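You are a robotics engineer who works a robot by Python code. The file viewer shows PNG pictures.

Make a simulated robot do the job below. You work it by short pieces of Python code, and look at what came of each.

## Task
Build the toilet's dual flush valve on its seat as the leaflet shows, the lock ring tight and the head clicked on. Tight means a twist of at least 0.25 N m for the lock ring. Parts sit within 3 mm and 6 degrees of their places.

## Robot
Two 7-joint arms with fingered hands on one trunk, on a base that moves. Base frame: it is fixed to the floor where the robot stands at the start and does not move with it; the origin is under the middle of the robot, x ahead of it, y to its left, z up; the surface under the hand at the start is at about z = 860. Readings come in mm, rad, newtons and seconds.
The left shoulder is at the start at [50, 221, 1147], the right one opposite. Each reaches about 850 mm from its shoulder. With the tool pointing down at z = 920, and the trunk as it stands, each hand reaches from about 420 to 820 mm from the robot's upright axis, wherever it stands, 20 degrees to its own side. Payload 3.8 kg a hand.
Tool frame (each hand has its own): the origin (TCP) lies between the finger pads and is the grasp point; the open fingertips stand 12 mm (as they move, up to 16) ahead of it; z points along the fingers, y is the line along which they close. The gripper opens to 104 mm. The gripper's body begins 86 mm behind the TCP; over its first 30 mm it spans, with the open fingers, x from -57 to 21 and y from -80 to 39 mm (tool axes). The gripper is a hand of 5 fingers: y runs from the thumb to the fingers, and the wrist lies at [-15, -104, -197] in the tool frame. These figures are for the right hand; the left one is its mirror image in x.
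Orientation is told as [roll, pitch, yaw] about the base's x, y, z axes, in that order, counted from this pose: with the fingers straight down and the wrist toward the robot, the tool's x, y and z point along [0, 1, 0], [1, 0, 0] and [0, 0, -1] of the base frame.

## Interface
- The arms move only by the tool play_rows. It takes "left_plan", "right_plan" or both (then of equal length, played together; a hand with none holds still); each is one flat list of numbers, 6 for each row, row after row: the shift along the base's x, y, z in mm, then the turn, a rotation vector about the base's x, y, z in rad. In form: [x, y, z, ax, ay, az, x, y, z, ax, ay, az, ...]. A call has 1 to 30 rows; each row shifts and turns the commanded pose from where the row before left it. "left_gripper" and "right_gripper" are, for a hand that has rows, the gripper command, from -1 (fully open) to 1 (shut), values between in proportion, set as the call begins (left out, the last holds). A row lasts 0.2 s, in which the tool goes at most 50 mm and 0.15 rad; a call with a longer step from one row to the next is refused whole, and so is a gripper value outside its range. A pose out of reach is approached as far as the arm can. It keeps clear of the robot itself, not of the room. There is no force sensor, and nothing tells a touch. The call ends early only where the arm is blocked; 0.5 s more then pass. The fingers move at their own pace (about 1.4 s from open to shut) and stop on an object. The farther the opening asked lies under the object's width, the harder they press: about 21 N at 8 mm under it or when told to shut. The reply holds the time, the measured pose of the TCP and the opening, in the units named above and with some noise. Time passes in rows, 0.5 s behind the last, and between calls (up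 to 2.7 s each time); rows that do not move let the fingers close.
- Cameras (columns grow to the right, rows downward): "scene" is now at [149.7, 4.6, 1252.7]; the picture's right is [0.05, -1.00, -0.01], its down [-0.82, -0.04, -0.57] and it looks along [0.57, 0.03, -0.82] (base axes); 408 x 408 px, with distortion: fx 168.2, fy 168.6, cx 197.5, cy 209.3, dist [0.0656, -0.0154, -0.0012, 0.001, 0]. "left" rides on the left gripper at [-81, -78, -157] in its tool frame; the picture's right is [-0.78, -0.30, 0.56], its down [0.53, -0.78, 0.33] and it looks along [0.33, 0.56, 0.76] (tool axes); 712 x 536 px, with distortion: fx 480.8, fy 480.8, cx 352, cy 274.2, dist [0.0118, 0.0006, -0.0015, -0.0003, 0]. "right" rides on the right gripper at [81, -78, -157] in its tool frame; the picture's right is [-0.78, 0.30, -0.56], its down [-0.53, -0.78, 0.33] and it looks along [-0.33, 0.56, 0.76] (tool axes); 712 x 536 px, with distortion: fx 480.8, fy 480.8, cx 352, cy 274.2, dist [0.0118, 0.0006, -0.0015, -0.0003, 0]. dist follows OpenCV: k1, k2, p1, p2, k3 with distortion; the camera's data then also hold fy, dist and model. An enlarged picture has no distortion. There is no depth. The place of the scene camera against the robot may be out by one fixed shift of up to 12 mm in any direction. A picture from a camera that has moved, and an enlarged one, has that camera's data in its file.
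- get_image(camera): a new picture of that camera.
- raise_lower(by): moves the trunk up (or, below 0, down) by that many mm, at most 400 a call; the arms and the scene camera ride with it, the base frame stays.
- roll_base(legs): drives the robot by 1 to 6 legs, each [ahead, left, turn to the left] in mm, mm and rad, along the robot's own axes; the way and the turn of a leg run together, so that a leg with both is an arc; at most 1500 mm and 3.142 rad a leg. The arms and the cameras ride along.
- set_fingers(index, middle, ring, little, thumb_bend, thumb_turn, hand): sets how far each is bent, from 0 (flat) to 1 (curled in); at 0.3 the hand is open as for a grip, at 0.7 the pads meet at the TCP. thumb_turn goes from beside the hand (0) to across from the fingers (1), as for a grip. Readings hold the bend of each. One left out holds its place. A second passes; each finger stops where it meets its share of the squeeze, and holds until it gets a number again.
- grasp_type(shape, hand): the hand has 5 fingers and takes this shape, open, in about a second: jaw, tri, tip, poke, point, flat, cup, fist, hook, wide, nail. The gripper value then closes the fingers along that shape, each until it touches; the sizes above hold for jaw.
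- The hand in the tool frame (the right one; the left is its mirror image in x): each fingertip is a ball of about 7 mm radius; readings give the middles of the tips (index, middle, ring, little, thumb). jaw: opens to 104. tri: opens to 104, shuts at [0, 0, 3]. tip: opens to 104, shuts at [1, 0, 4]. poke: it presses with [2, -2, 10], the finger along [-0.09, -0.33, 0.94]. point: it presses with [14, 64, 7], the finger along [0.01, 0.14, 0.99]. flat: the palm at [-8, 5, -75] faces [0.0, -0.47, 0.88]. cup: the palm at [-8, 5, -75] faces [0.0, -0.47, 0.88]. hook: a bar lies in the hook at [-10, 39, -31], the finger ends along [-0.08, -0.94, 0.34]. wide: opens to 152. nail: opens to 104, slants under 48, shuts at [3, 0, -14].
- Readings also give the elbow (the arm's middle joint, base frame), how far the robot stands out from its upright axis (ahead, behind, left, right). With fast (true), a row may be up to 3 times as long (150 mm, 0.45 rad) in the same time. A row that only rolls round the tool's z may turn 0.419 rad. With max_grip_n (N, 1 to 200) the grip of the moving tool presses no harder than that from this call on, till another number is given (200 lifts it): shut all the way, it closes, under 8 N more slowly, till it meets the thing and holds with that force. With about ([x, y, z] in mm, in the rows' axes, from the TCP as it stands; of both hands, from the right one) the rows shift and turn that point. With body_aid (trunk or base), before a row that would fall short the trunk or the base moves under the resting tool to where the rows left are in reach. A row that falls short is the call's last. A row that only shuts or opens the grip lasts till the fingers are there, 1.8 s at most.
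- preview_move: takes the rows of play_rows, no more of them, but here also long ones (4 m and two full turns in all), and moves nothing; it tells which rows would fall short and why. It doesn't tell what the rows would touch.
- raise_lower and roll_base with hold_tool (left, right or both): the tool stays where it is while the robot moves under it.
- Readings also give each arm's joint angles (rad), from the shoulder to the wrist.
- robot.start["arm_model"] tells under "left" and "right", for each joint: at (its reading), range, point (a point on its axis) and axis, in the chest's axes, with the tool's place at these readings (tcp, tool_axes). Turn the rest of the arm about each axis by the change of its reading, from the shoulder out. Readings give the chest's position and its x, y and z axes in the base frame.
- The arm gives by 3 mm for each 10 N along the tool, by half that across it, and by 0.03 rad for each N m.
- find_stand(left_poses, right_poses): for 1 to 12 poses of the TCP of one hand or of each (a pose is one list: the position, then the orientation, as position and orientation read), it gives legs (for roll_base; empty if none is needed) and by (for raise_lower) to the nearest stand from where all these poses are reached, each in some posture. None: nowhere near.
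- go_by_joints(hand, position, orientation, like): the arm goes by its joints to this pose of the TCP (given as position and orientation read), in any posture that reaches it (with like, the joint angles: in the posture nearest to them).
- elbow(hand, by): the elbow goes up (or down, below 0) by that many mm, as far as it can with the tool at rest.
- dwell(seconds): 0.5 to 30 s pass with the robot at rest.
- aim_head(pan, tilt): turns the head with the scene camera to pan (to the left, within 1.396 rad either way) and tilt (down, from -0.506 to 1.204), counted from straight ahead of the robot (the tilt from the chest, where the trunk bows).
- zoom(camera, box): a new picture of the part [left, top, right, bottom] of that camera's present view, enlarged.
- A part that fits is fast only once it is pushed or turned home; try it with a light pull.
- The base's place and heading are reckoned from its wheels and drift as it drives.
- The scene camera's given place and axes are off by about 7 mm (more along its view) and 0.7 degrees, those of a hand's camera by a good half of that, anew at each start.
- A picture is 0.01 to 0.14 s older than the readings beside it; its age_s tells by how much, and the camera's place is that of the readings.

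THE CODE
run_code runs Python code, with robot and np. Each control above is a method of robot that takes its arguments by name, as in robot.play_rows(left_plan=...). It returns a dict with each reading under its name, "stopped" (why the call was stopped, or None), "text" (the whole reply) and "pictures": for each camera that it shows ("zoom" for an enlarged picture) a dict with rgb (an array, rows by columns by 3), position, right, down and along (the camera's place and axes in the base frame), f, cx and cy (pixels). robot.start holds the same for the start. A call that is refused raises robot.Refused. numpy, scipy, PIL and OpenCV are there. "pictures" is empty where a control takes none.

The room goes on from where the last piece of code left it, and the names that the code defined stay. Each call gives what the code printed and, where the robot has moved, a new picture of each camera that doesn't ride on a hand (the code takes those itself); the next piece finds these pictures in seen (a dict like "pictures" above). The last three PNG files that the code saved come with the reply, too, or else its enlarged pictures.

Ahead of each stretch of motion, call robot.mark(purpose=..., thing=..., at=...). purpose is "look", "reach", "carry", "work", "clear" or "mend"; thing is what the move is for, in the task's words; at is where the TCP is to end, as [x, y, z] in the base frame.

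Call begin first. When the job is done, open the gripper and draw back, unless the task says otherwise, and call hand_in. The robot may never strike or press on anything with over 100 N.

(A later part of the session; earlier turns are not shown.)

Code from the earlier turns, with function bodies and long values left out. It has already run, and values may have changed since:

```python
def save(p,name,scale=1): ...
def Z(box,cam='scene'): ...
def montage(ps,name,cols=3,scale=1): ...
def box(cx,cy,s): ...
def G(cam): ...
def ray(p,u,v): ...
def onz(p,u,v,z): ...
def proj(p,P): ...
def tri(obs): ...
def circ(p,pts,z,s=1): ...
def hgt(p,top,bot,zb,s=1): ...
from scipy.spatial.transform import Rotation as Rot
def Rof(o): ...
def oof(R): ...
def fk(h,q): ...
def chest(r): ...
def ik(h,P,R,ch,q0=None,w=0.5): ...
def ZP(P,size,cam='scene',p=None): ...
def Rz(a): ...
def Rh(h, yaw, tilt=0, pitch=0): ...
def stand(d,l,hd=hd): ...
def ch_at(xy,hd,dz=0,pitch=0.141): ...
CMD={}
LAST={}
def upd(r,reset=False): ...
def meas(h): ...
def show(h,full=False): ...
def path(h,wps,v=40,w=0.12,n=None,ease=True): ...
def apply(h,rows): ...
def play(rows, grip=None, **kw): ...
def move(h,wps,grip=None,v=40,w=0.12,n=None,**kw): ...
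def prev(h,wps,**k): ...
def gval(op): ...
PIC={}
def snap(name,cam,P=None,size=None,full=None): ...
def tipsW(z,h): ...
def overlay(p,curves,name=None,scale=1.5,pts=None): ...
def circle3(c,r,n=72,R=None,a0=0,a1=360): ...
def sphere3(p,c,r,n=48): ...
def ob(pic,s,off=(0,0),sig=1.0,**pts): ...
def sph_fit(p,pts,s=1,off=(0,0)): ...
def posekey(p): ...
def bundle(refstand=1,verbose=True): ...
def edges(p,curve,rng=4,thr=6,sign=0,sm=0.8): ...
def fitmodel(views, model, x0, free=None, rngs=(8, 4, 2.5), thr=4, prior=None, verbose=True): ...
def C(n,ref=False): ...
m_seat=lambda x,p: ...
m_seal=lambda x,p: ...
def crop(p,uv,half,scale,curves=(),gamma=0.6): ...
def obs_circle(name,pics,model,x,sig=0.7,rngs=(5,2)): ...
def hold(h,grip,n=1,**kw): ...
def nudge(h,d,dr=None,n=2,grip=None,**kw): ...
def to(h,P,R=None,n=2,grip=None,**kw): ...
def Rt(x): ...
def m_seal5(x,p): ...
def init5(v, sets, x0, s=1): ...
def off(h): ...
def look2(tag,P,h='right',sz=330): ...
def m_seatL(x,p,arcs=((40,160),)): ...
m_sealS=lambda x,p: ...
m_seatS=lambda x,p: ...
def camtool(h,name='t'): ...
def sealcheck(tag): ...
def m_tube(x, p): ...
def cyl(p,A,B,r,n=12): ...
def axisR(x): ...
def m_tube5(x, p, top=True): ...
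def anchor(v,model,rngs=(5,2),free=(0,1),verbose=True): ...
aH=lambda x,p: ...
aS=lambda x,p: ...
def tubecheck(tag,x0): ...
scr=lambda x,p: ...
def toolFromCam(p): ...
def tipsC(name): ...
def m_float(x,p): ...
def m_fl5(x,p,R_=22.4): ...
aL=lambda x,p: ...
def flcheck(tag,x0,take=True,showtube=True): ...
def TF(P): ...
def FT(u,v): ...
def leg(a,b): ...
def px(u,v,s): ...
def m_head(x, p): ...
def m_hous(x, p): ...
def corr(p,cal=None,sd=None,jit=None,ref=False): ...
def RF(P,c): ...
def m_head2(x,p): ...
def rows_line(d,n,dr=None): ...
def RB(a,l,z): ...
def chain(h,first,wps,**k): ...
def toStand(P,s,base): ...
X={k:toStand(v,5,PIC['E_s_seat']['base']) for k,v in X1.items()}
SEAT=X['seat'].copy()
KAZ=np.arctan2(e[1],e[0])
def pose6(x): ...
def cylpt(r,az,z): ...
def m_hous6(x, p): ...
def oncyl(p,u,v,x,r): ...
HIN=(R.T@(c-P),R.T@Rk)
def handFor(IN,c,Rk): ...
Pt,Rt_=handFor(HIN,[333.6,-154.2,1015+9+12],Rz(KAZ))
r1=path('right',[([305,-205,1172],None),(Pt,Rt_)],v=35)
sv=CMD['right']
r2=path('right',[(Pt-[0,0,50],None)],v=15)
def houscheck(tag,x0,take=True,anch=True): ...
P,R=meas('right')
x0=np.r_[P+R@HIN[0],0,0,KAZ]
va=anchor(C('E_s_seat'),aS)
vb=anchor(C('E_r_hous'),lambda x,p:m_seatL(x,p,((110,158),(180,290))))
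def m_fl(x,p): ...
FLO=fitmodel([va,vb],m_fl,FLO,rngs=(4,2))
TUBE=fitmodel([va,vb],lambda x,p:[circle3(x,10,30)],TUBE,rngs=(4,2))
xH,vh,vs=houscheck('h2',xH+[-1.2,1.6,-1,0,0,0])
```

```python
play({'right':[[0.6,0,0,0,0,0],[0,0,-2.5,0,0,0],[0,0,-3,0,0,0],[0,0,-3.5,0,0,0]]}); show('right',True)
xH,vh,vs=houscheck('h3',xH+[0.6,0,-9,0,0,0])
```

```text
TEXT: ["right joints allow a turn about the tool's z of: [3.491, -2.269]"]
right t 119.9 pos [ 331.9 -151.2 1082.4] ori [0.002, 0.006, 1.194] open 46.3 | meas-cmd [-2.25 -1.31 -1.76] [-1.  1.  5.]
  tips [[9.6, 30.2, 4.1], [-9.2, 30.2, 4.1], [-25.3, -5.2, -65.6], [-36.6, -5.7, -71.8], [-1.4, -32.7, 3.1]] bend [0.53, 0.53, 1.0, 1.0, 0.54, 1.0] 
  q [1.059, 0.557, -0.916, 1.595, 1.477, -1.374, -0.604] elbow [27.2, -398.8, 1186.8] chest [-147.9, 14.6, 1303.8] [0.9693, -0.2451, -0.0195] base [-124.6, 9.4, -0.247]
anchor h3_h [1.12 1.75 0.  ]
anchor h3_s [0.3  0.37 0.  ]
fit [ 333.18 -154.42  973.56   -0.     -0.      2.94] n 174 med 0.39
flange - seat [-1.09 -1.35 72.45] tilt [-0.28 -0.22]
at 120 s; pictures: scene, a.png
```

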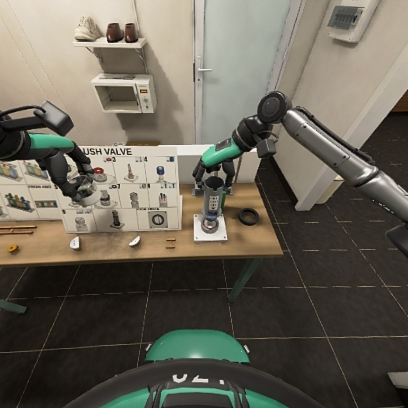

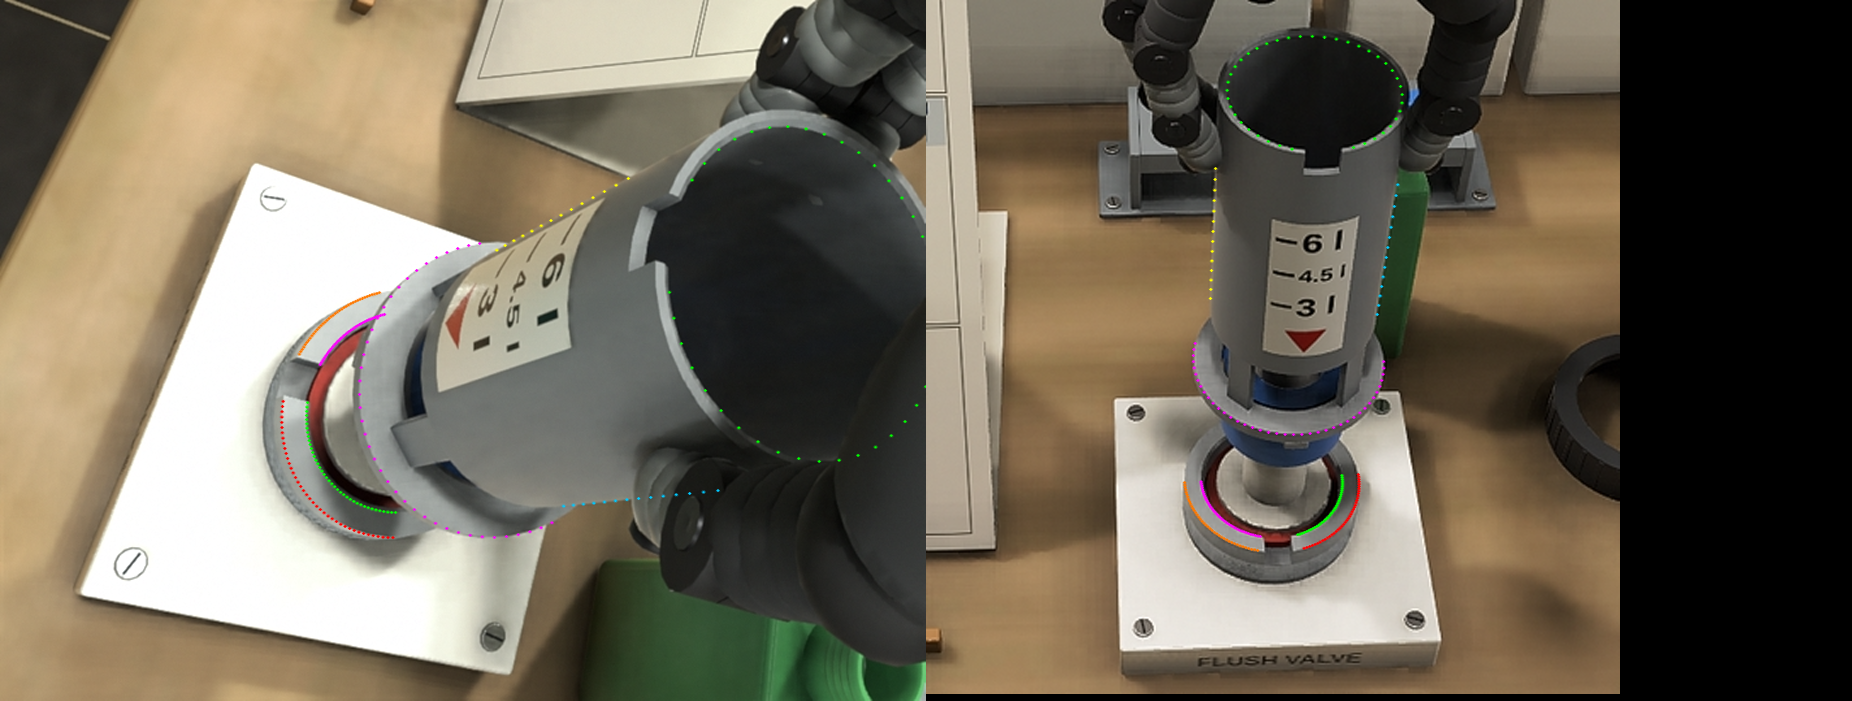

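```python
play({'right':[[0.3,0.2,-8,0,0,0],[0.3,0.3,-14,0,0,0],[0.2,0.3,-16,0,0,0],[0.1,0.3,-14,0,0,0],[0,0,-9,0,0,0]]}); show('right',True)
def houscheck(tag,x0,take=True):
    if take: snap(tag+'_h','right',np.r_[SEAT[:2],955],420); snap(tag+'_s','scene',np.r_[SEAT[:2],950],68)
    vh=C(tag+'_h'); vs=C(tag+'_s')
    scr=lambda x,p:[circle3(X[k]+(np.array(x[:3])-SEAT),3.3,16) for k in('P1','P2','P3','P4')]
    vh=anchorS(vh); vs=anchorS(vs)
    x=fitmodel([vh,vs],m_hous6,x0,free=[0,1,2,3,4],rngs=(7,4,2))
    c,R=pose6(x); print('flange - seat',c-SEAT,'tilt',np.degrees(x[3:5]))
    montage([overlay(vh,m_hous6(x,vh)+m_plate(SEAT,0),scale=1.3),overlay(vs,m_hous6(x,vs)+m_plate(SEAT,0),scale=1.7)],'a.png',2)
    return x,vh,vs
RS=[3.3]
def m_plate(x,p): return [circle3(X[k]+(np.array(x[:3])-SEAT),RS[0],16) for k in('P1','P2','P3','P4')]
def anchorS(v,verbose=True): return anchor(v,m_plate,rngs=(6,3,2),verbose=verbose)
# check the screw anchor against the rim anchor on the last pictures
for n in ('h3_h','h3_s','h2_h','h2_s'): anchorS(C(n))
xH,vh,vs=houscheck('h4',xH+[0.9,1.1,-61,0,0,0])
```

```text
TEXT: ["right joints allow a turn about the tool's z of: [2.094, -2.269]"]
right t 121.3 pos [ 334.4 -149.3 1022.2] ori [0.004, 0.006, 1.194] open 46.3 | meas-cmd [-0.65 -0.51 -0.96] [-1.  3.  5.]
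  tips [[9.6, 30.2, 4.1], [-9.2, 30.2, 4.1], [-25.3, -5.2, -65.6], [-36.6, -5.7, -71.8], [-0.3, -33.9, 2.6]] bend [0.53, 0.53, 1.0, 1.0, 0.52, 1.0] 
  q [0.967, 0.546, -0.949, 1.553, 1.426, -1.283, -0.677] elbow [18.8, -393.1, 1166.1] chest [-147.8, 14.7, 1303.8] [0.9693, -0.2451, -0.0196] base [-124.6, 9.4, -0.247]
anchor h3_h [0.96 1.83 0.  ]
anchor h3_s [-0.1  0.3  0. ]
anchor h2_h [0.26 1.17 0.  ]
anchor h2_s [-1.04  0.87  0.  ]
anchor h4_h [0.67 0.93 0.  ]
anchor h4_s [-0.03  0.25  0.  ]
fit [ 333.66 -151.8   913.76    0.      0.01    2.94] n 141 med 0.34
flange - seat [-0.61  1.27 12.65] tilt [0.04 0.43]
at 121 s; pictures: scene, a.png
```

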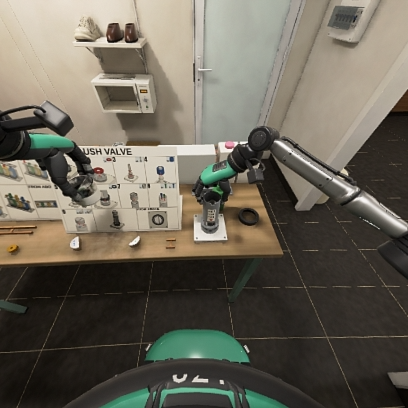

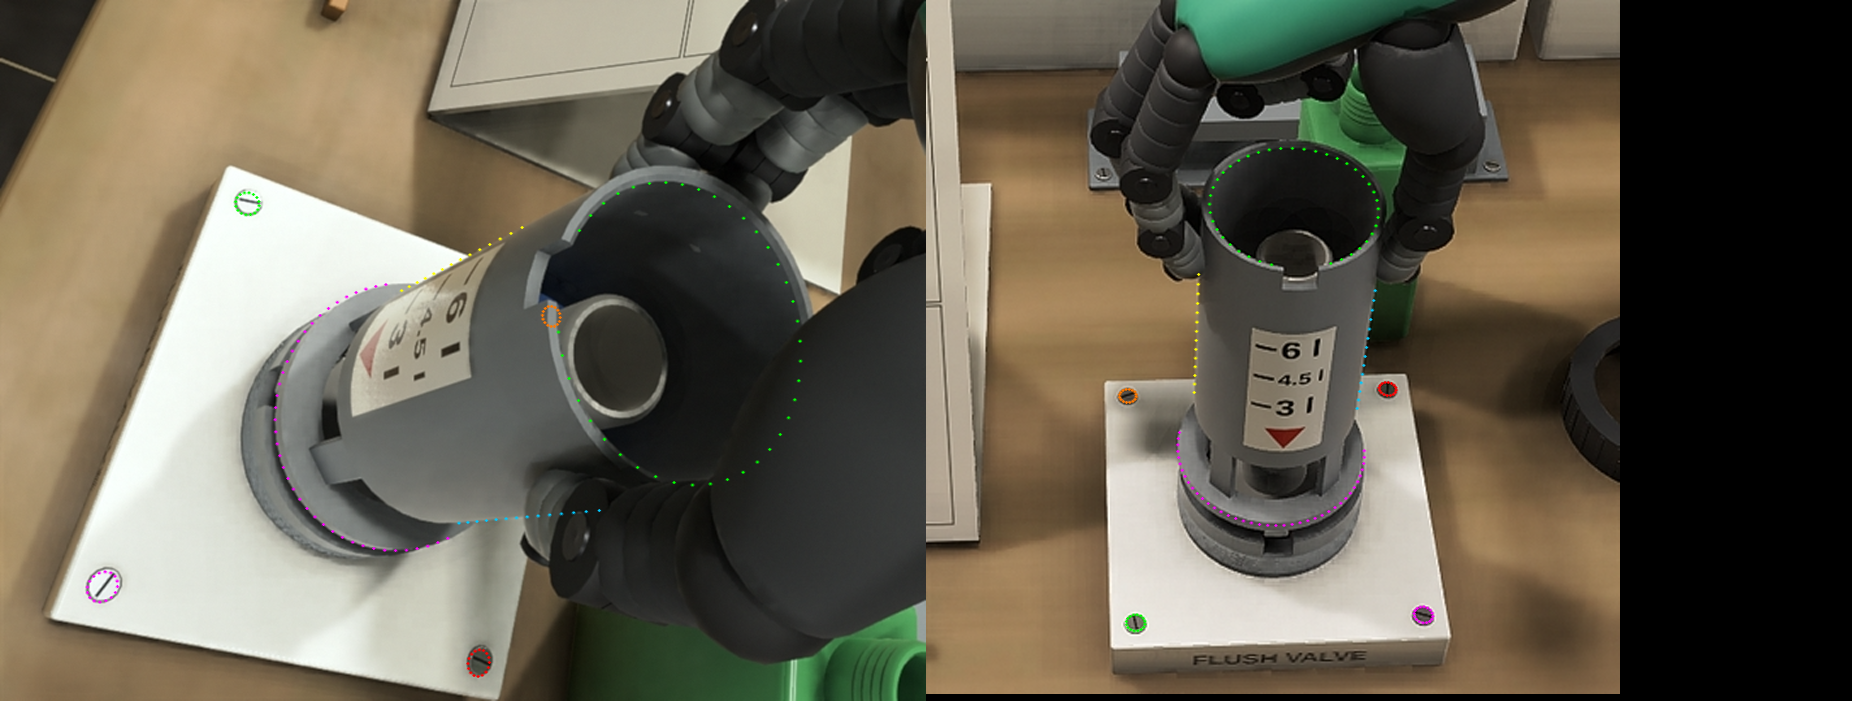

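```python
play({'right':[[0.6,-1.2,-1,0,0,0],[0,0,-2,0,0,0],[0,0,-3,0,0,0],[0,0,-3.3,0,0,0]]}); show('right',True)
xH,vh,vs=houscheck('h5',xH+[0.6,-1.2,-8.2,0,0,0])
save(snap('t','scene',SEAT+[-20,4,0],36),'b.png',2)
```

```text
TEXT: ["right joints allow a turn about the tool's z of: [3.491, -2.269]"]
right t 123.0 pos [ 334.9 -149.  1014. ] ori [0.002, 0.006, 1.194] open 46.5 | meas-cmd [-0.75  0.99  0.14] [-1.  1.  5.]
  tips [[9.2, 28.9, 3.5], [-9.2, 30.2, 4.1], [-25.3, -5.2, -65.6], [-36.6, -5.7, -71.8], [-0.3, -33.9, 2.6]] bend [0.53, 0.53, 1.0, 1.0, 0.52, 1.0] 
  q [0.955, 0.545, -0.953, 1.541, 1.419, -1.269, -0.691] elbow [20.9, -387.0, 1160.6] chest [-148.3, 14.6, 1303.8] [0.9693, -0.2452, -0.0191] base [-124.6, 9.3, -0.247]
anchor h5_h [1.16 0.41 0.  ]
anchor h5_s [-1.2   0.88  0.  ]
fit [ 334.97 -152.91  906.73    0.     -0.      2.94] n 165 med 0.64
flange - seat [0.71 0.16 5.62] tilt [ 0.05 -0.2 ]
at 123 s; pictures: scene, a.png, b.png
```

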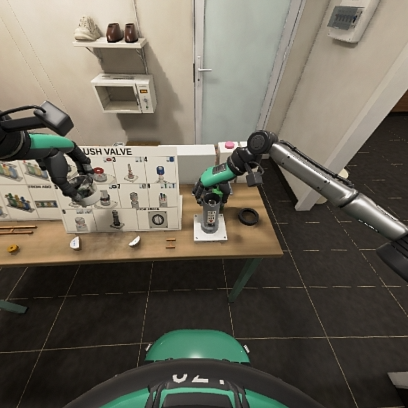

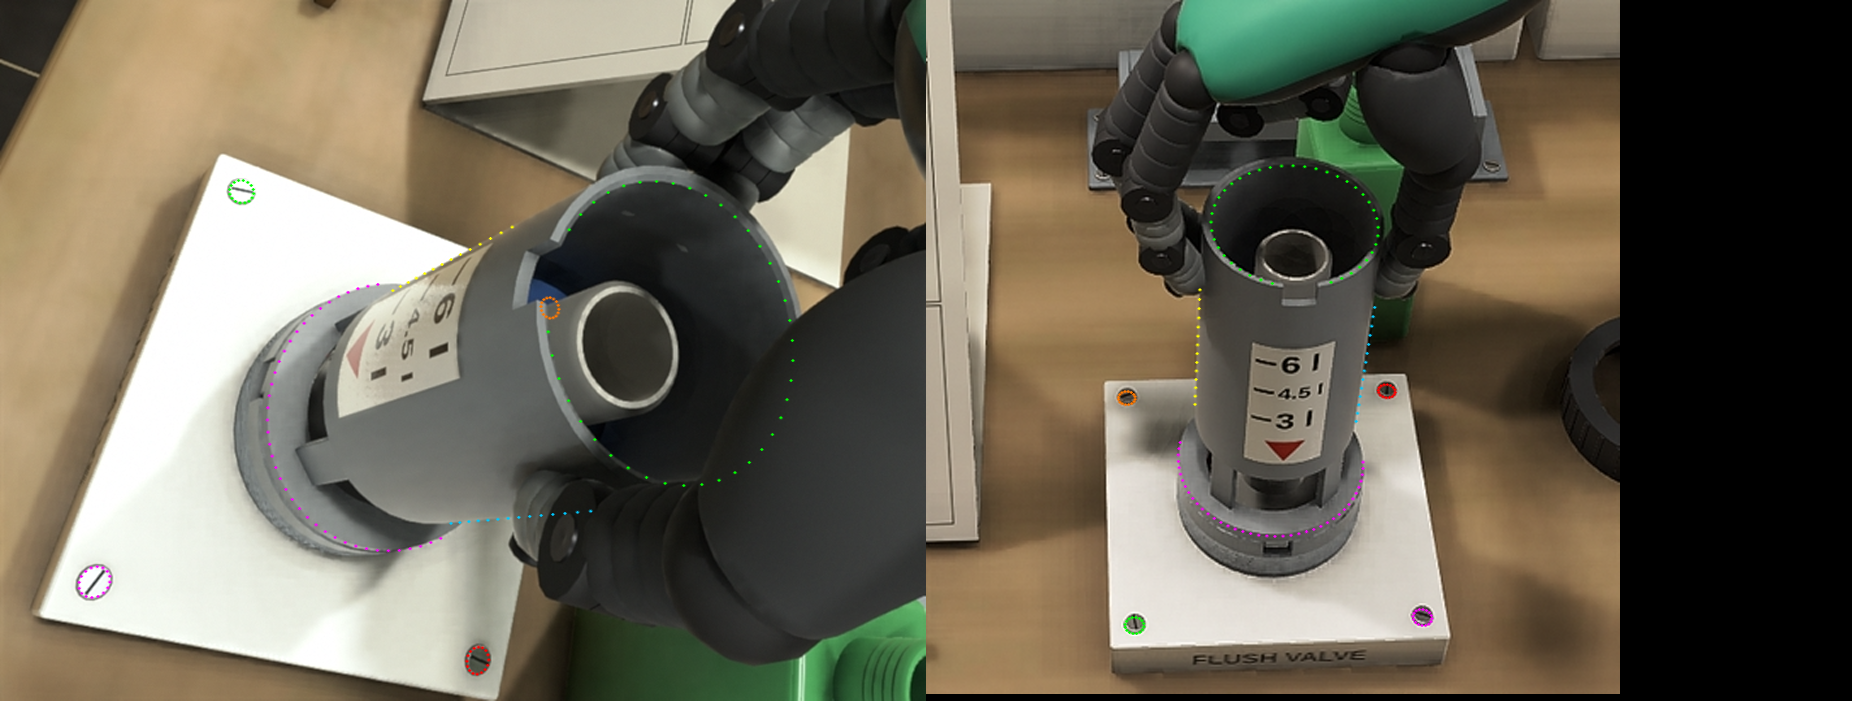

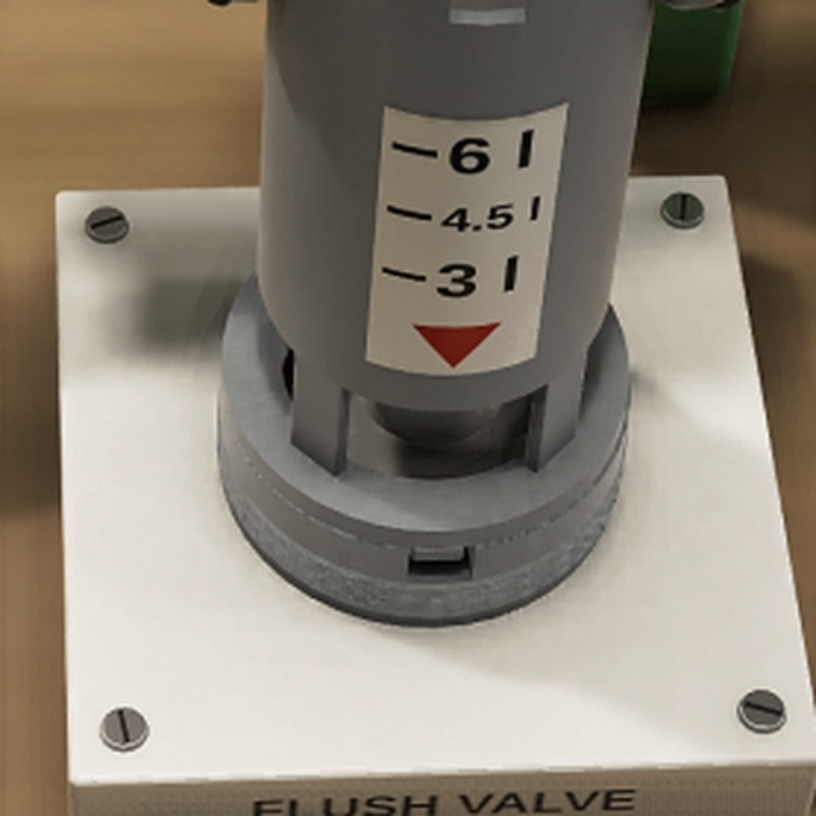

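```python
robot.mark(purpose='clear',thing='the housing',at=[330,-200,1065])
hold('right',gval(78))
def m_ring(x,p):
    # cx,cy,ztop,Ro,Ri,zbot
    o=np.array(p['position']); az=np.degrees(np.arctan2(o[1]-x[1],o[0]-x[0])); c=np.array(x[:3])
    L=[circle3(c,x[4],60),circle3(c,x[3],40,a0=az+100,a1=az+260),circle3(c,x[3],30,a0=az-70,a1=az+70)]
    if p['cam']=='scene': L.append(circle3([x[0],x[1],x[5]],x[3]+0.3,30,a0=az-75,a1=az+75))
    return L
vv=[C('A_r_ring'),C('A_s_ring'),C('0_s_ring2',True)]
print(circ(vv[0],[(271,270),(330,145),(430,103),(556,215),(480,350),(390,379)],881,1))
xr=fitmodel(vv,m_ring,[347,-323,881,39,30,860],rngs=(10,6,3,2))
RING=toStand(xr[:3],5,PIC['E_s_seat']['base']); print(RING)
ve=corr(snap('E_s_ring','scene',RING,50))
xr5=fitmodel([ve],m_ring,np.r_[RING,xr[3:]],free=[0,1],rngs=(5,3,2))
montage([overlay(v,m_ring(xr,v),scale=s) for v,s in zip(vv,(1,1.3,1.3))]+[overlay(ve,m_ring(xr5,ve),scale=1.3)],'a.png',2)
```

```text
TEXT: ["right joints allow a turn about the tool's z of: [3.491, -2.269]"]
right t 124.8 pos [ 334.9 -149.4 1012.7] ori [0.002, 0.006, 1.194] open 78.1 | meas-cmd [-0.75  0.59 -1.16] [-1.  1.  5.]
  tips [[9.3, 45.9, 4.1], [-9.0, 45.4, 3.9], [-25.7, -6.3, -55.8], [-37.1, -8.2, -62.9], [-0.6, -46.4, 3.3]] bend [0.4, 0.4, 0.95, 0.97, 0.39, 0.99] 
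  q [0.953, 0.543, -0.955, 1.539, 1.419, -1.269, -0.693] elbow [20.9, -387.0, 1160.6] chest [-148.0, 14.7, 1303.8] [0.9693, -0.2451, -0.0194] base [-124.6, 9.4, -0.247]
(array([ 352.8, -324.6]), np.float64(58.5), 0.25)
fit [ 352.77 -323.99  877.97   38.99   28.9   859.8 ] n 362 med 0.43
[ 350.49 -322.55  877.97]
fit [ 350.8  -322.01  877.97   38.99   28.9   859.8 ] n 129 med 0.25
at 125 s; pictures: scene, a.png
```

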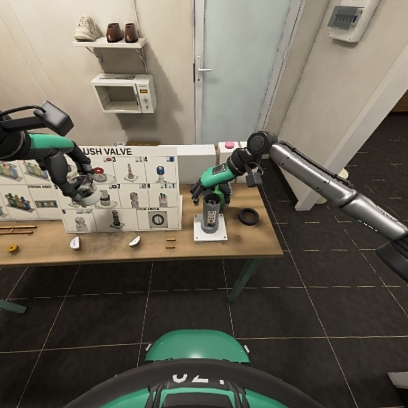

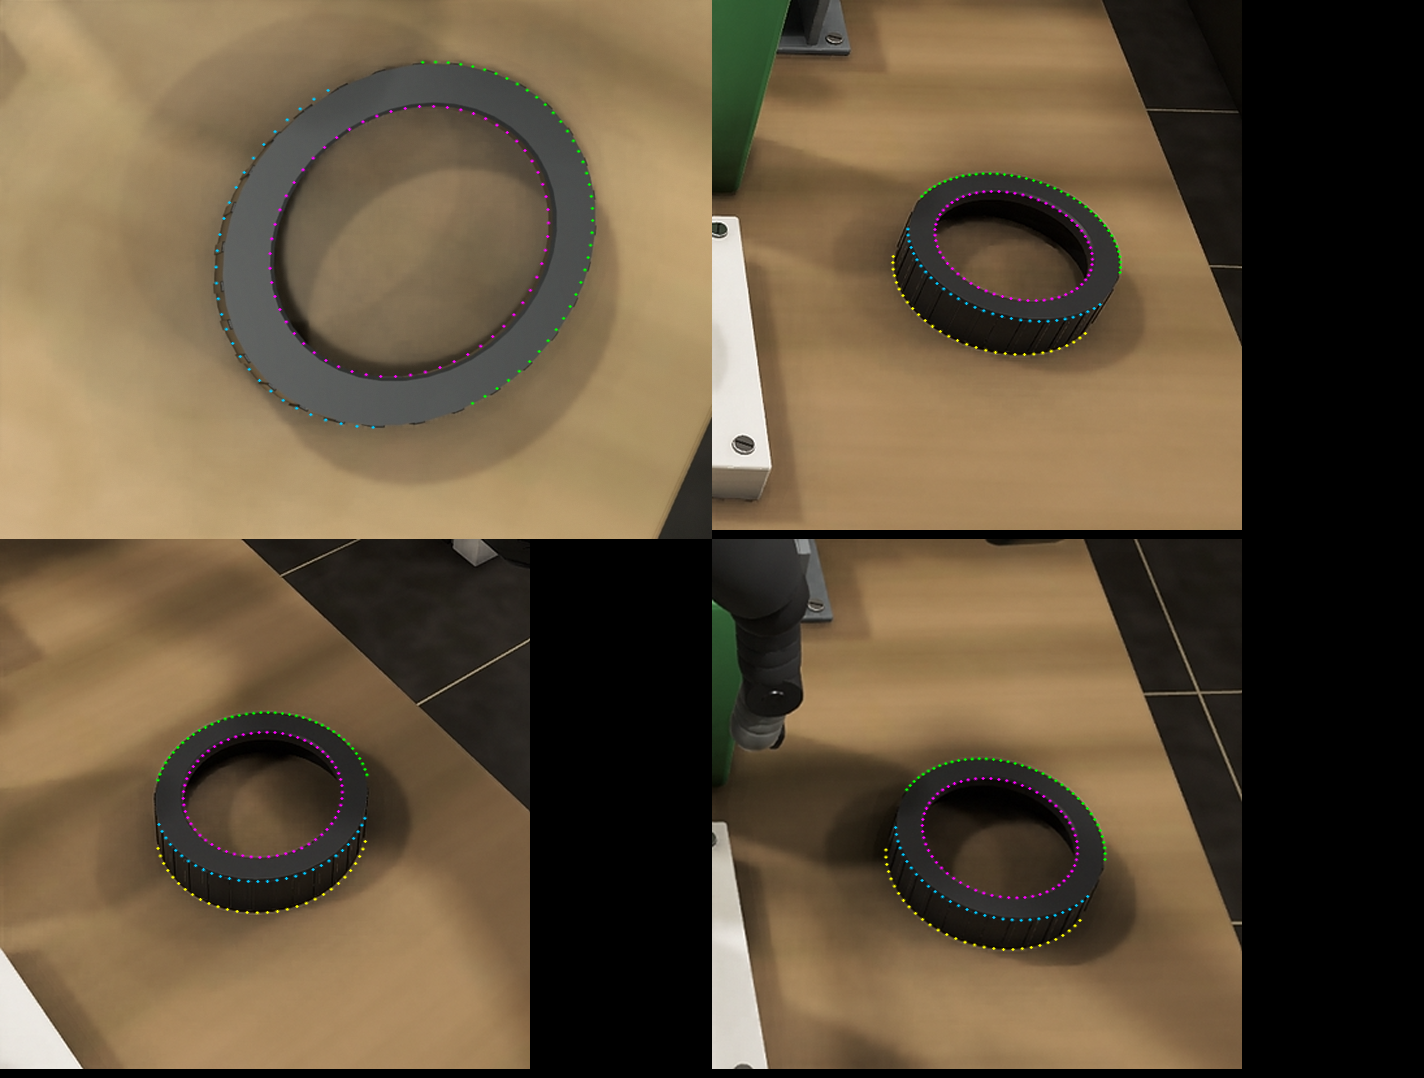

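```python
TI=np.radians(50); d2r=np.radians
def tcpFor(c,R,tip=np.array([0.5,0,3.5])): return np.array(c,float)-R@tip
Rg=Rh('right',d2r(-15),TI)
w=[(CMD['right'][0]+[0,0,45],None),([320,-260,1050],Rh('right',d2r(35),TI*0.4)),(tcpFor([350.6,-322.3,910],Rg),Rg),(tcpFor([350.6,-322.3,871],Rg),None)]
prev('right',w)
w2=w+[(tcpFor([345,-300,1000],Rg),None),(tcpFor([334.3,-153,1050],Rg),None),(tcpFor([334.3,-153,903],Rg),None)]
for a in (-45,-75,-110,-75,-40,0):
    Rq=Rh('right',d2r(a),TI); w2.append((tcpFor([334.3,-153,902],Rq),Rq))
def prevlong(h,wps):
    P,R=CMD[h]; rows=[]
    for p,Rn in wps:
        Rn=R if Rn is None else Rn; rows.append(np.r_[np.array(p)-P,Rot.from_matrix(Rn@R.T).as_rotvec()]); P=np.array(p,float); R=Rn
    print(robot.preview_move(**{h+'_plan':[float(x) for x in np.ravel(rows)]})['text'])
prevlong('right',w2)
ch=chest(LAST); q=LAST['right_joint angles']
for p,Rn in w2:
    R_=Rn if Rn is not None else (R_ if 'R_' in dir() else CMD['right'][1])
    q,e,pts=ik('right',p,R_,ch,q); print(np.round(p),q,round(e,1),'elbow',pts[3].round(),'wrist',pts[5].round())
```

```text
every row is in reach
right fingertips at the last pose, as now bent (base frame): [[396.0, -329.0, 876.0], [393.0, -340.0, 862.0], [327.0, -381.0, 888.0], [323.0, -393.0, 884.0], [305.0, -311.0, 869.0]]
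every row is in reach
right fingertips at the last pose, as now bent (base frame): [[380.0, -148.0, 907.0], [380.0, -159.0, 893.0], [327.0, -215.0, 919.0], [326.0, -228.0, 915.0], [287.0, -154.0, 900.0]]
[ 336. -150. 1059.] [ 1.02  0.55 -0.92  1.58  1.45 -1.34 -0.63] 0.0 elbow [  25. -395. 1177.] wrist [ 311. -252. 1257.]
[ 320 -260 1050] [ 0.88  0.8  -0.77  1.55  1.6  -1.26 -0.27] 0.0 elbow [ -39. -443. 1177.] wrist [ 281. -387. 1230.]
[ 350. -325.  912.] [ 0.4   0.78 -0.57  1.34  1.76 -0.62  0.  ] 0.0 elbow [-110. -422. 1109.] wrist [ 207. -453. 1027.]
[ 350. -325.  873.] [ 0.39  0.69 -0.55  1.21  1.81 -0.63 -0.16] 0.0 elbow [-101. -404. 1093.] wrist [ 207. -453.  988.]
[ 344. -303. 1002.] [ 0.41  0.93 -0.55  1.64  1.57 -0.64  0.4 ] 0.0 elbow [-126. -450. 1140.] wrist [ 202. -431. 1117.]
[ 334. -156. 1052.] [ 0.38  0.71 -0.54  1.99  0.9  -0.83  1.01] 0.0 elbow [-106. -407. 1094.] wrist [ 191. -284. 1167.]
[ 334. -156.  905.] [ 0.28  0.63 -0.69  1.67  0.97 -0.48  0.74] 0.0 elbow [-119. -383. 1071.] wrist [ 191. -284. 1020.]
[ 332. -155.  904.] [-0.15  0.02 -0.27  1.86 -0.04 -0.66  1.12] 0.0 elbow [-185. -202. 1011.] wrist [ 145. -195. 1019.]
[ 331. -154.  904.] [-0.23 -0.29 -0.34  1.78 -1.01 -0.78  1.9 ] 0.0 elbow [-180. -108. 1028.] wrist [ 149.  -94. 1019.]
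[ 331. -152.  904.] [ 0.06 -0.4  -0.48  1.36 -1.36 -1.43  2.57] 0.0 elbow [ -98.  -95. 1041.] wrist [ 216.    1. 1019.]
[ 331. -154.  904.] [-0.08  0.01 -0.57  1.78 -0.87 -1.03  2.13] 0.0 elbow [-164. -196. 1010.] wrist [ 149.  -94. 1019.]
[ 332. -155.  904.] [ 0.15  0.57 -0.73  1.84 -0.1  -0.65  1.83] 0.0 elbow [-144. -359. 1051.] wrist [ 149. -211. 1019.]
[ 334. -156.  904.] [ 0.27  0.41 -0.42  1.49  1.29 -0.85  0.08] 0.0 elbow [ -98. -334. 1046.] wrist [ 230. -317. 1019.]
at 125 s; pictures: scene
```

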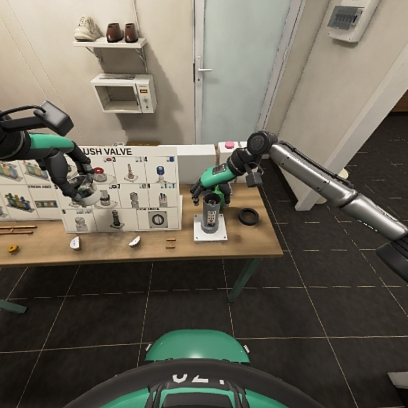

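```python
robot.mark(purpose='reach',thing='the black lock ring',at=[350,-325,873])
rows=chain('right',[[0,0,12,0,0,0],[0,0,25,0,0,0]],[([325,-230,1065],Rh('right',d2r(50),TI*0.2)),([335,-315,1000],Rh('right',d2r(10),TI*0.7)),(tcpFor([350.6,-322.3,915],Rg),Rg)]); print(len(rows))
play({'right':rows}); show('right')
upd(robot.grasp_type(shape='tip',hand='right')); show('right',True)
vh=corr(snap('r1_h','right',[350.6,-322.3,885],520)); vs=corr(snap('r1_s','scene',[335,-330,910],90))
montage([overlay(vh,m_ring(xr5,vh),scale=1.3),overlay(vs,m_ring(xr5,vs),scale=1.7)],'a.png',2)
save(snap('E_s_hous1','scene',np.r_[SEAT[:2],950],68),'b.png',2)
```

```text
19
TEXT: ["right joints allow a turn about the tool's z of: [2.269, -0.873]"]
right t 129.2 pos [ 349.7 -327.1  913.9] ori [0.871, 0.003, -0.263] open 77.7 | meas-cmd [-0.12 -1.9  -2.97] [-1.  3. -1.]
right t 130.1 pos [ 349.6 -327.   914. ] ori [0.871, 0.003, -0.261] open 93.8 | meas-cmd [-0.22 -1.8  -2.87] [-1.  3.  1.]
  tips [[1.9, 59.1, 2.4], [-9.5, -2.8, -44.4], [-25.3, -6.7, -55.5], [-37.0, -9.1, -62.5], [0.6, -59.8, 0.8]] bend [0.31, 0.91, 0.95, 0.96, 0.32, 1.0] 
  q [0.414, 0.791, -0.595, 1.342, 1.772, -0.614, 0.012] elbow [-110.2, -425.9, 1111.4] chest [-148.1, 14.6, 1304.0] [0.9693, -0.2451, -0.0193] base [-124.6, 9.4, -0.247]
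at 130 s; pictures: scene, a.png, b.png
```

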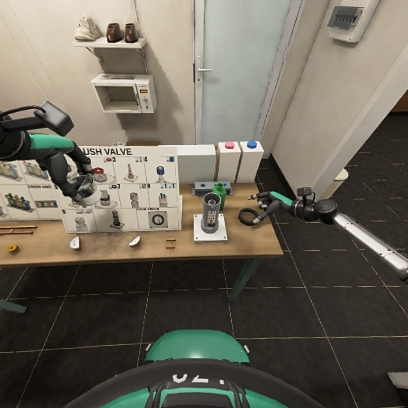

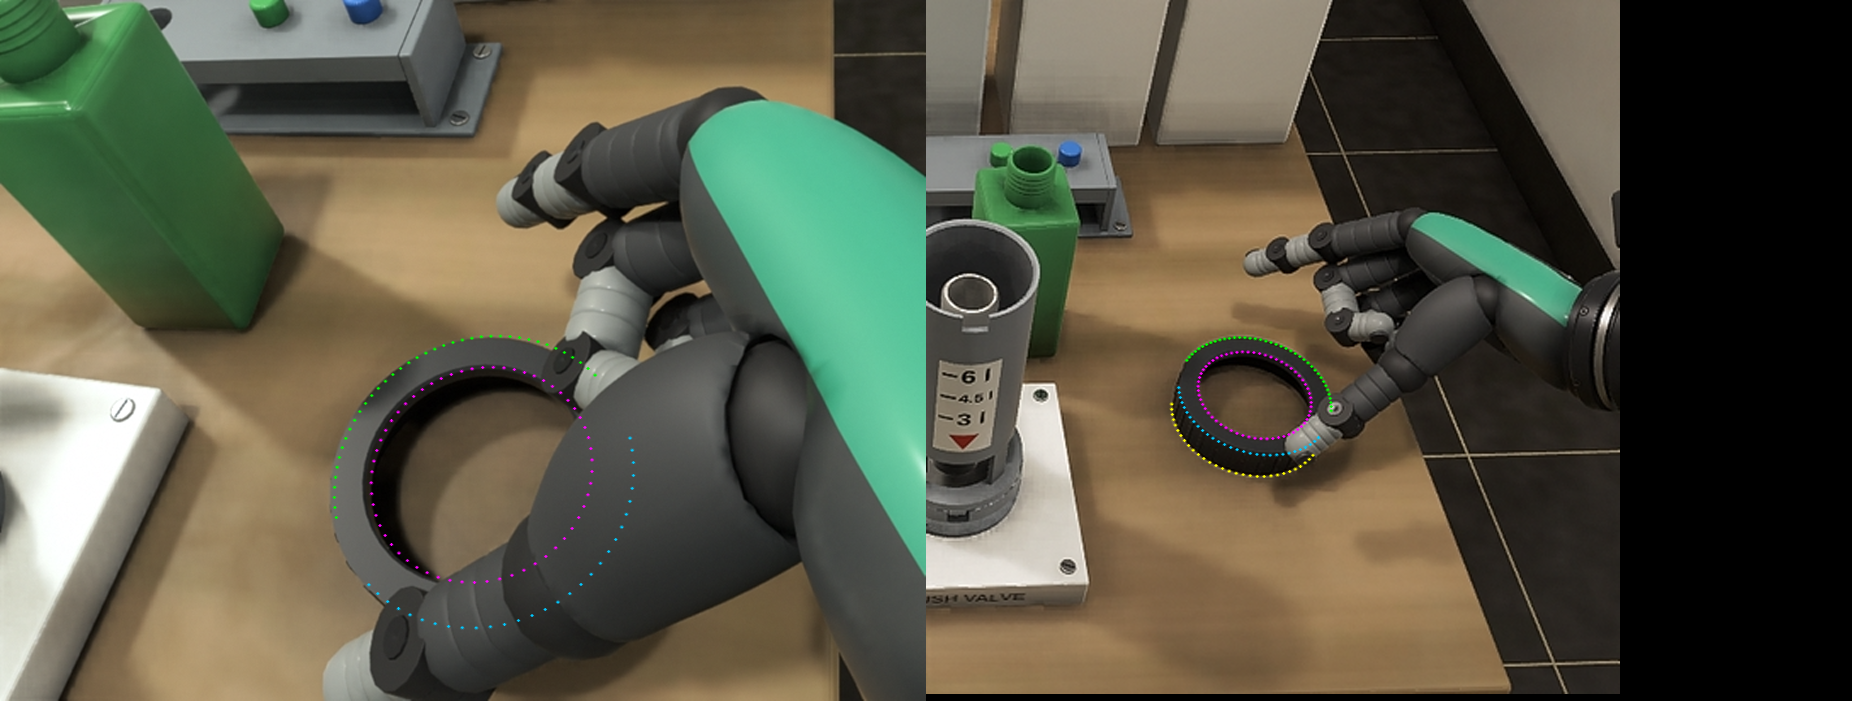

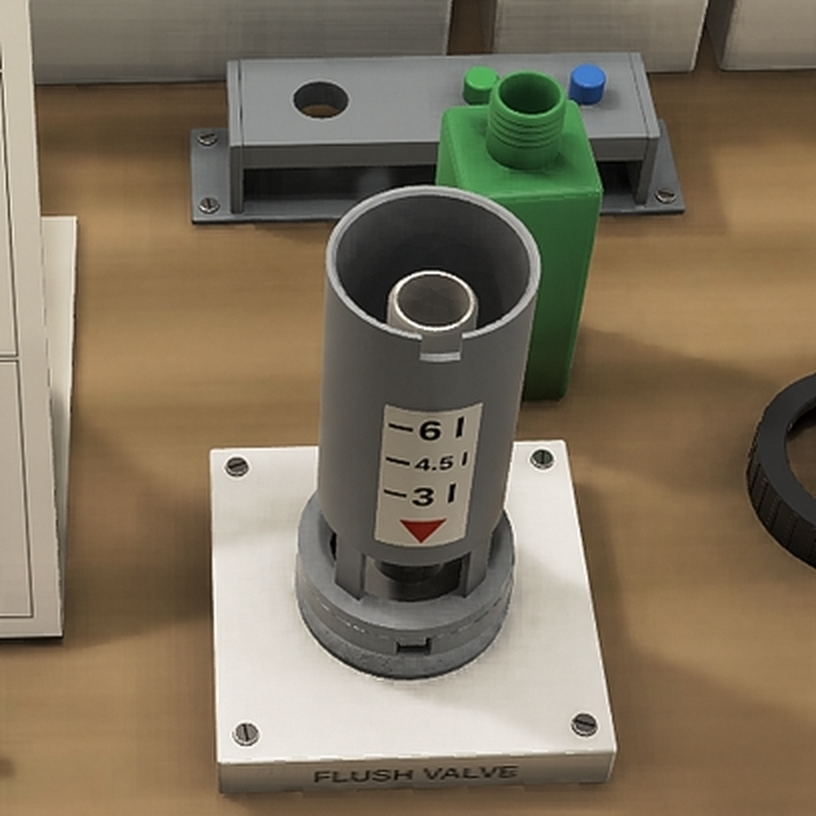

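```python
P,R=meas('right')
def inTool(ph,ps_,sh=1.3,ss=1.7,off=926):
    Q,e=tri([(vh,*px(*ph,sh)),(vs,*px(ps_[0]-off,ps_[1],ss))]); t=R.T@(Q-P); c=Q-(P+R@[0.5,0,3.5])
    return t.round(0),'radial',round(np.hypot(c[0],c[1])),'h',round(c[2]),e
print('mid DIP',inTool((568,358),(1340,322)))
print('mid PIP',inTool((596,243),(1327,278)))
print('idx DIP',inTool((528,180),(1277,246)))
print('idx PIP',inTool((575,155),(1321,235)))
print('thumb IP',inTool((396,635),(1334,408)))
print('green tip',inTool((690,150),(1411,226)))
save(snap('t','scene',P+[-10,-30,10],50),'a.png',2.2)
```

```text
mid DIP (array([ -3.,   5., -30.]), 'radial', 29, 'h', 19, [0.8, 0.8])
mid PIP (array([ -2.,  33., -30.]), 'radial', 44, 'h', 20, [0.6, 0.6])
idx DIP (array([ 11.,  53., -14.]), 'radial', 54, 'h', 19, [1.5, 1.5])
idx PIP (array([ 14.,  45., -37.]), 'radial', 50, 'h', 37, [0.7, 0.7])
thumb IP (array([  9., -53., -20.]), 'radial', 55, 'h', 22, [0.0, 0.0])
green tip (array([ 19.,  20., -79.]), 'radial', 55, 'h', 68, [1.1, 1.1])
at 130 s; pictures: a.png
```

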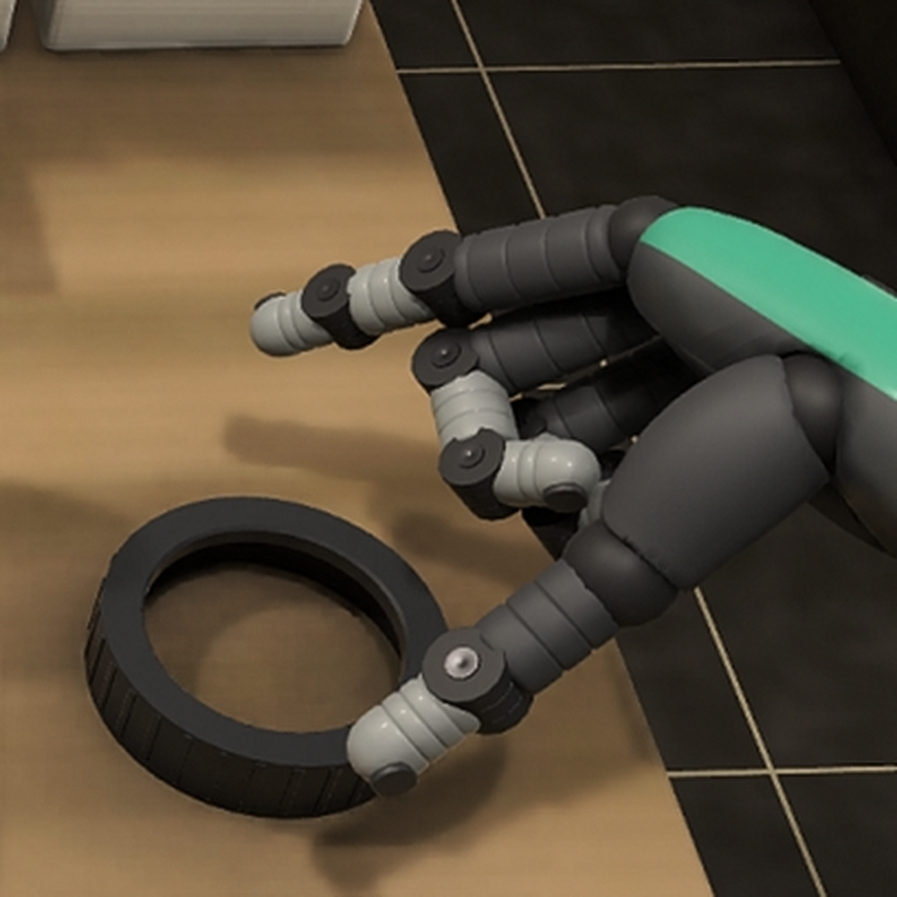

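```python
upd(robot.grasp_type(shape='tri',hand='right'))
xr6=fitmodel([vh],lambda x,p:[circle3(x[:3],28.9,40,a0=20,a1=170),circle3(x[:3],39,40,a0=-10,a1=120)],xr5[:3]+[0,1,0],free=[0,1],rngs=(8,4,2))
print(toolFromCam(PIC['r1_h'])[0],meas('right')[0])
TI=d2r(40)
def ringPose(c,zt,yaw):
    R=Rh('right',yaw,TI); a=Rz(yaw)@[0,1,0]
    return np.r_[np.array(c[:2])-2.2*a[:2],zt],R
Pg,Rg=ringPose([350.6,-322.0],878.6,d2r(-15))
o=off('right'); print(o)
move('right',[(Pg+[0,0,20]-o*0.7,Rg),(Pg-o*0.7,None)],grip=gval(96),v=14); show('right',True)
vh=corr(snap('r2_h','right',[350.6,-322.3,875],460)); vs=corr(snap('r2_s','scene',[345,-325,880],50))
montage([overlay(vh,[],scale=1.3),overlay(vs,[],scale=1.7)],'a.png',2)
print(tipsW(PIC['r2_h'],'right')[[0,1,4]]-[350.6,-322,0])
```

```text
fit [ 350.31 -319.68  877.97] n 53 med 0.38
[ 349.51 -327.24  914.06] [ 349.6 -327.   913.9]
[-0.22 -1.8  -2.97]
TEXT: ["right joints allow a turn about the tool's z of: [0.0, 0.0]"]
right t 132.8 pos [ 349.8 -324.6  879. ] ori [0.696, -0.001, -0.261] open 94.9 | meas-cmd [-0.39 -1.73 -1.68] [-2. -0.  1.]
right t 132.8 pos [ 349.8 -324.6  879. ] ori [0.696, -0.001, -0.261] open 94.9 | meas-cmd [-0.39 -1.73 -1.68] [-2. -0.  1.]
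  tips [[8.3, 54.6, 4.1], [-9.1, 55.3, 3.7], [-25.3, -6.7, -55.5], [-37.0, -9.1, -62.5], [0.2, -57.1, 2.7]] bend [0.33, 0.33, 0.95, 0.96, 0.33, 0.97] 
  q [0.464, 0.794, -0.723, 1.354, 1.518, -0.536, 0.171] elbow [-102.0, -427.7, 1115.7] chest [-148.0, 14.6, 1304.0] [0.9693, -0.2451, -0.0193] base [-124.7, 9.3, -0.247]
[[ 54.27  -8.   881.23]
 [ 51.45 -21.33 870.38]
 [-55.48  13.95 877.  ]]
at 133 s; pictures: scene, a.png
```

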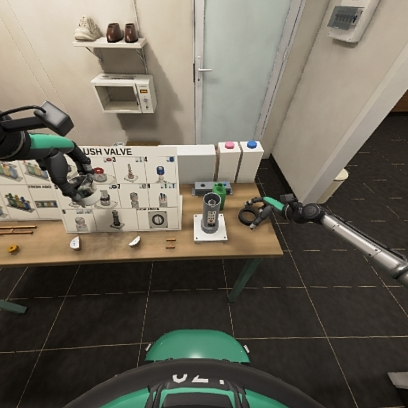

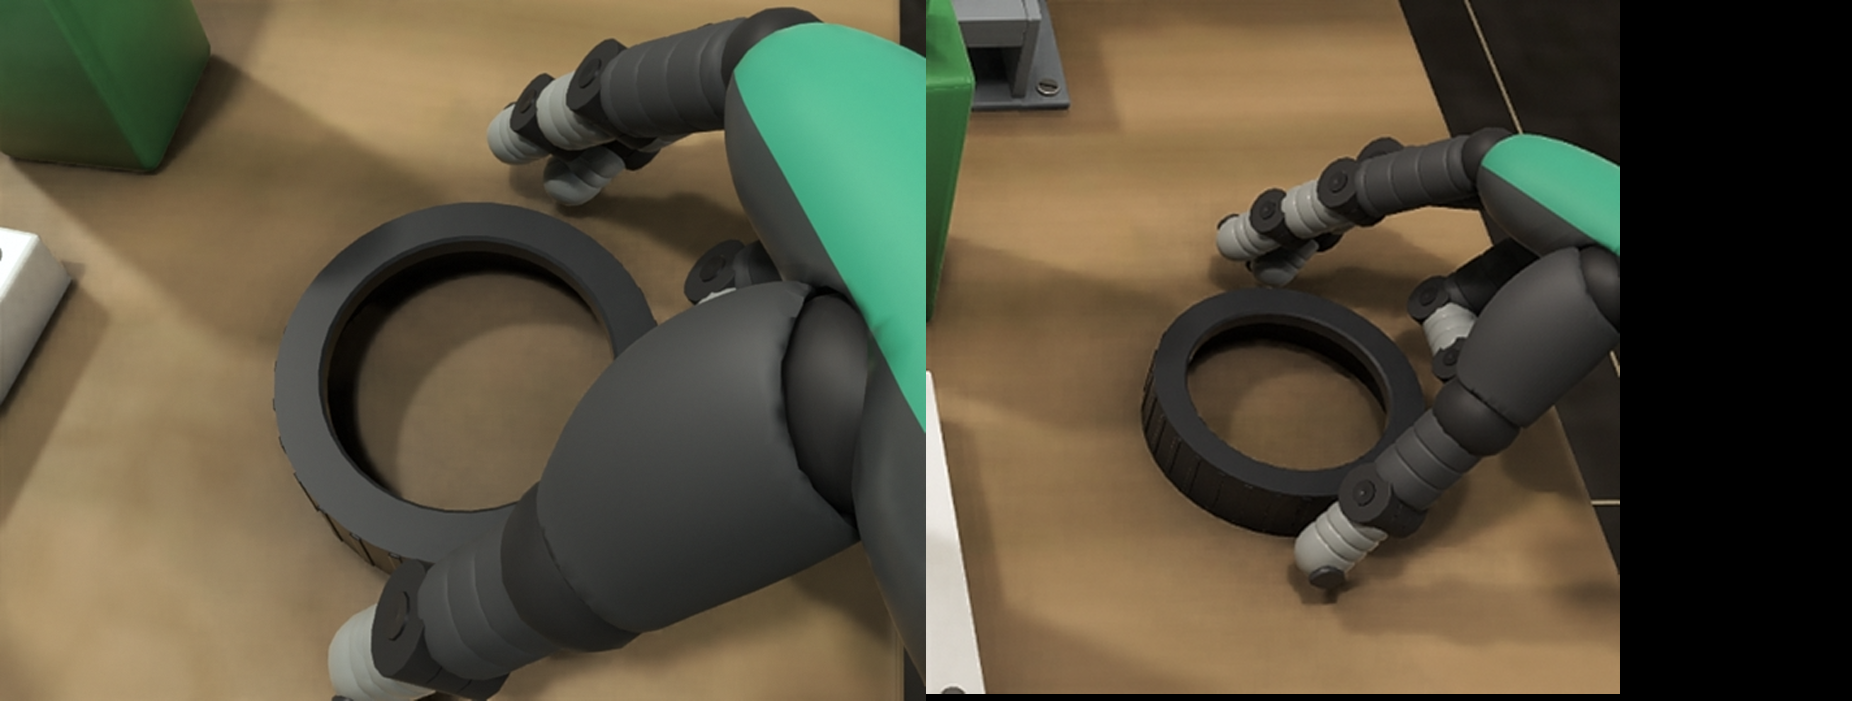

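```python
xr6=fitmodel([vh],lambda x,p:[circle3(x[:3],29.5,40,a0=-30,a1=160),circle3(x[:3],38.7,40,a0=-50,a1=60)],[350.6,-321,879],free=[0,1],rngs=(8,4,2))
Pc,Rc=toolFromCam(PIC['r2_h']); d=xr6-Pc; print('ring - tcp',d,'want',2.2*(Rz(d2r(-15))@[0,1,0]))
dd=d-2.2*(Rz(d2r(-15))@[0,1,0]); print(dd)
```

```text
fit [ 349.52 -320.78  879.  ] n 76 med 0.33
ring - tcp [0.09 3.13 0.18] want [0.57 2.13 0.  ]
[-0.48  1.01  0.18]
at 133 s; pictures: none, as the robot has not moved
```

```python
play({'right':[[-0.3,0.8,-0.8,0,0,0]]},{'right':gval(60)},max_grip_n=14)
hold('right',gval(60),n=3)
robot.mark(purpose='carry',thing='the black lock ring',at=[334,-155,910])
play({'right':[[0,0,6,0,0,0],[0,0,14,0,0,0],[0,0,20,0,0,0]]}); show('right',True)
vh=corr(snap('r3_h','right',meas('right')[0],420)); vs=corr(snap('r3_s','scene',meas('right')[0],50))
montage([overlay(vh,[],scale=1.3),overlay(vs,[],scale=1.7)],'a.png',2)
```

```text
TEXT: ["right joints allow a turn about the tool's z of: [0.0, 0.0]"]
TEXT: ["right joints allow a turn about the tool's z of: [0.0, 0.0]"]
right t 134.4 pos [ 349.5 -323.6  879.3] ori [0.696, -0.003, -0.261] open 70.2 | meas-cmd [-0.39 -1.53 -0.58] [-3. -2.  1.]
  tips [[9.5, 42.8, 4.0], [-9.3, 43.5, 4.1], [-26.1, -7.3, -63.0], [-35.6, -6.3, -68.2], [0.3, -43.6, 3.3]] bend [0.43, 0.42, 1.0, 1.0, 0.44, 0.99] 
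  q [0.463, 0.794, -0.724, 1.358, 1.515, -0.532, 0.173] elbow [-100.5, -426.5, 1114.2] chest [-148.1, 14.7, 1304.0] [0.9693, -0.2451, -0.0193] base [-124.6, 9.4, -0.247]
TEXT: ["right joints allow a turn about the tool's z of: [2.269, 0.0]"]
right t 135.4 pos [ 346.9 -322.6  919.2] ori [0.694, -0.002, -0.264] open 70.1 | meas-cmd [-2.99 -0.53 -0.68] [-5. -1. -2.]
  tips [[8.5, 41.6, 4.3], [-9.3, 43.5, 4.1], [-25.1, -4.8, -65.3], [-37.4, -4.7, -70.8], [1.7, -42.7, 3.5]] bend [0.43, 0.43, 1.0, 1.0, 0.44, 0.99] 
  q [0.501, 0.885, -0.752, 1.48, 1.464, -0.552, 0.328] elbow [-110.0, -447.5, 1134.3] chest [-148.2, 14.7, 1303.8] [0.9693, -0.2451, -0.0192] base [-124.7, 9.4, -0.247]
at 135 s; pictures: scene, a.png
```

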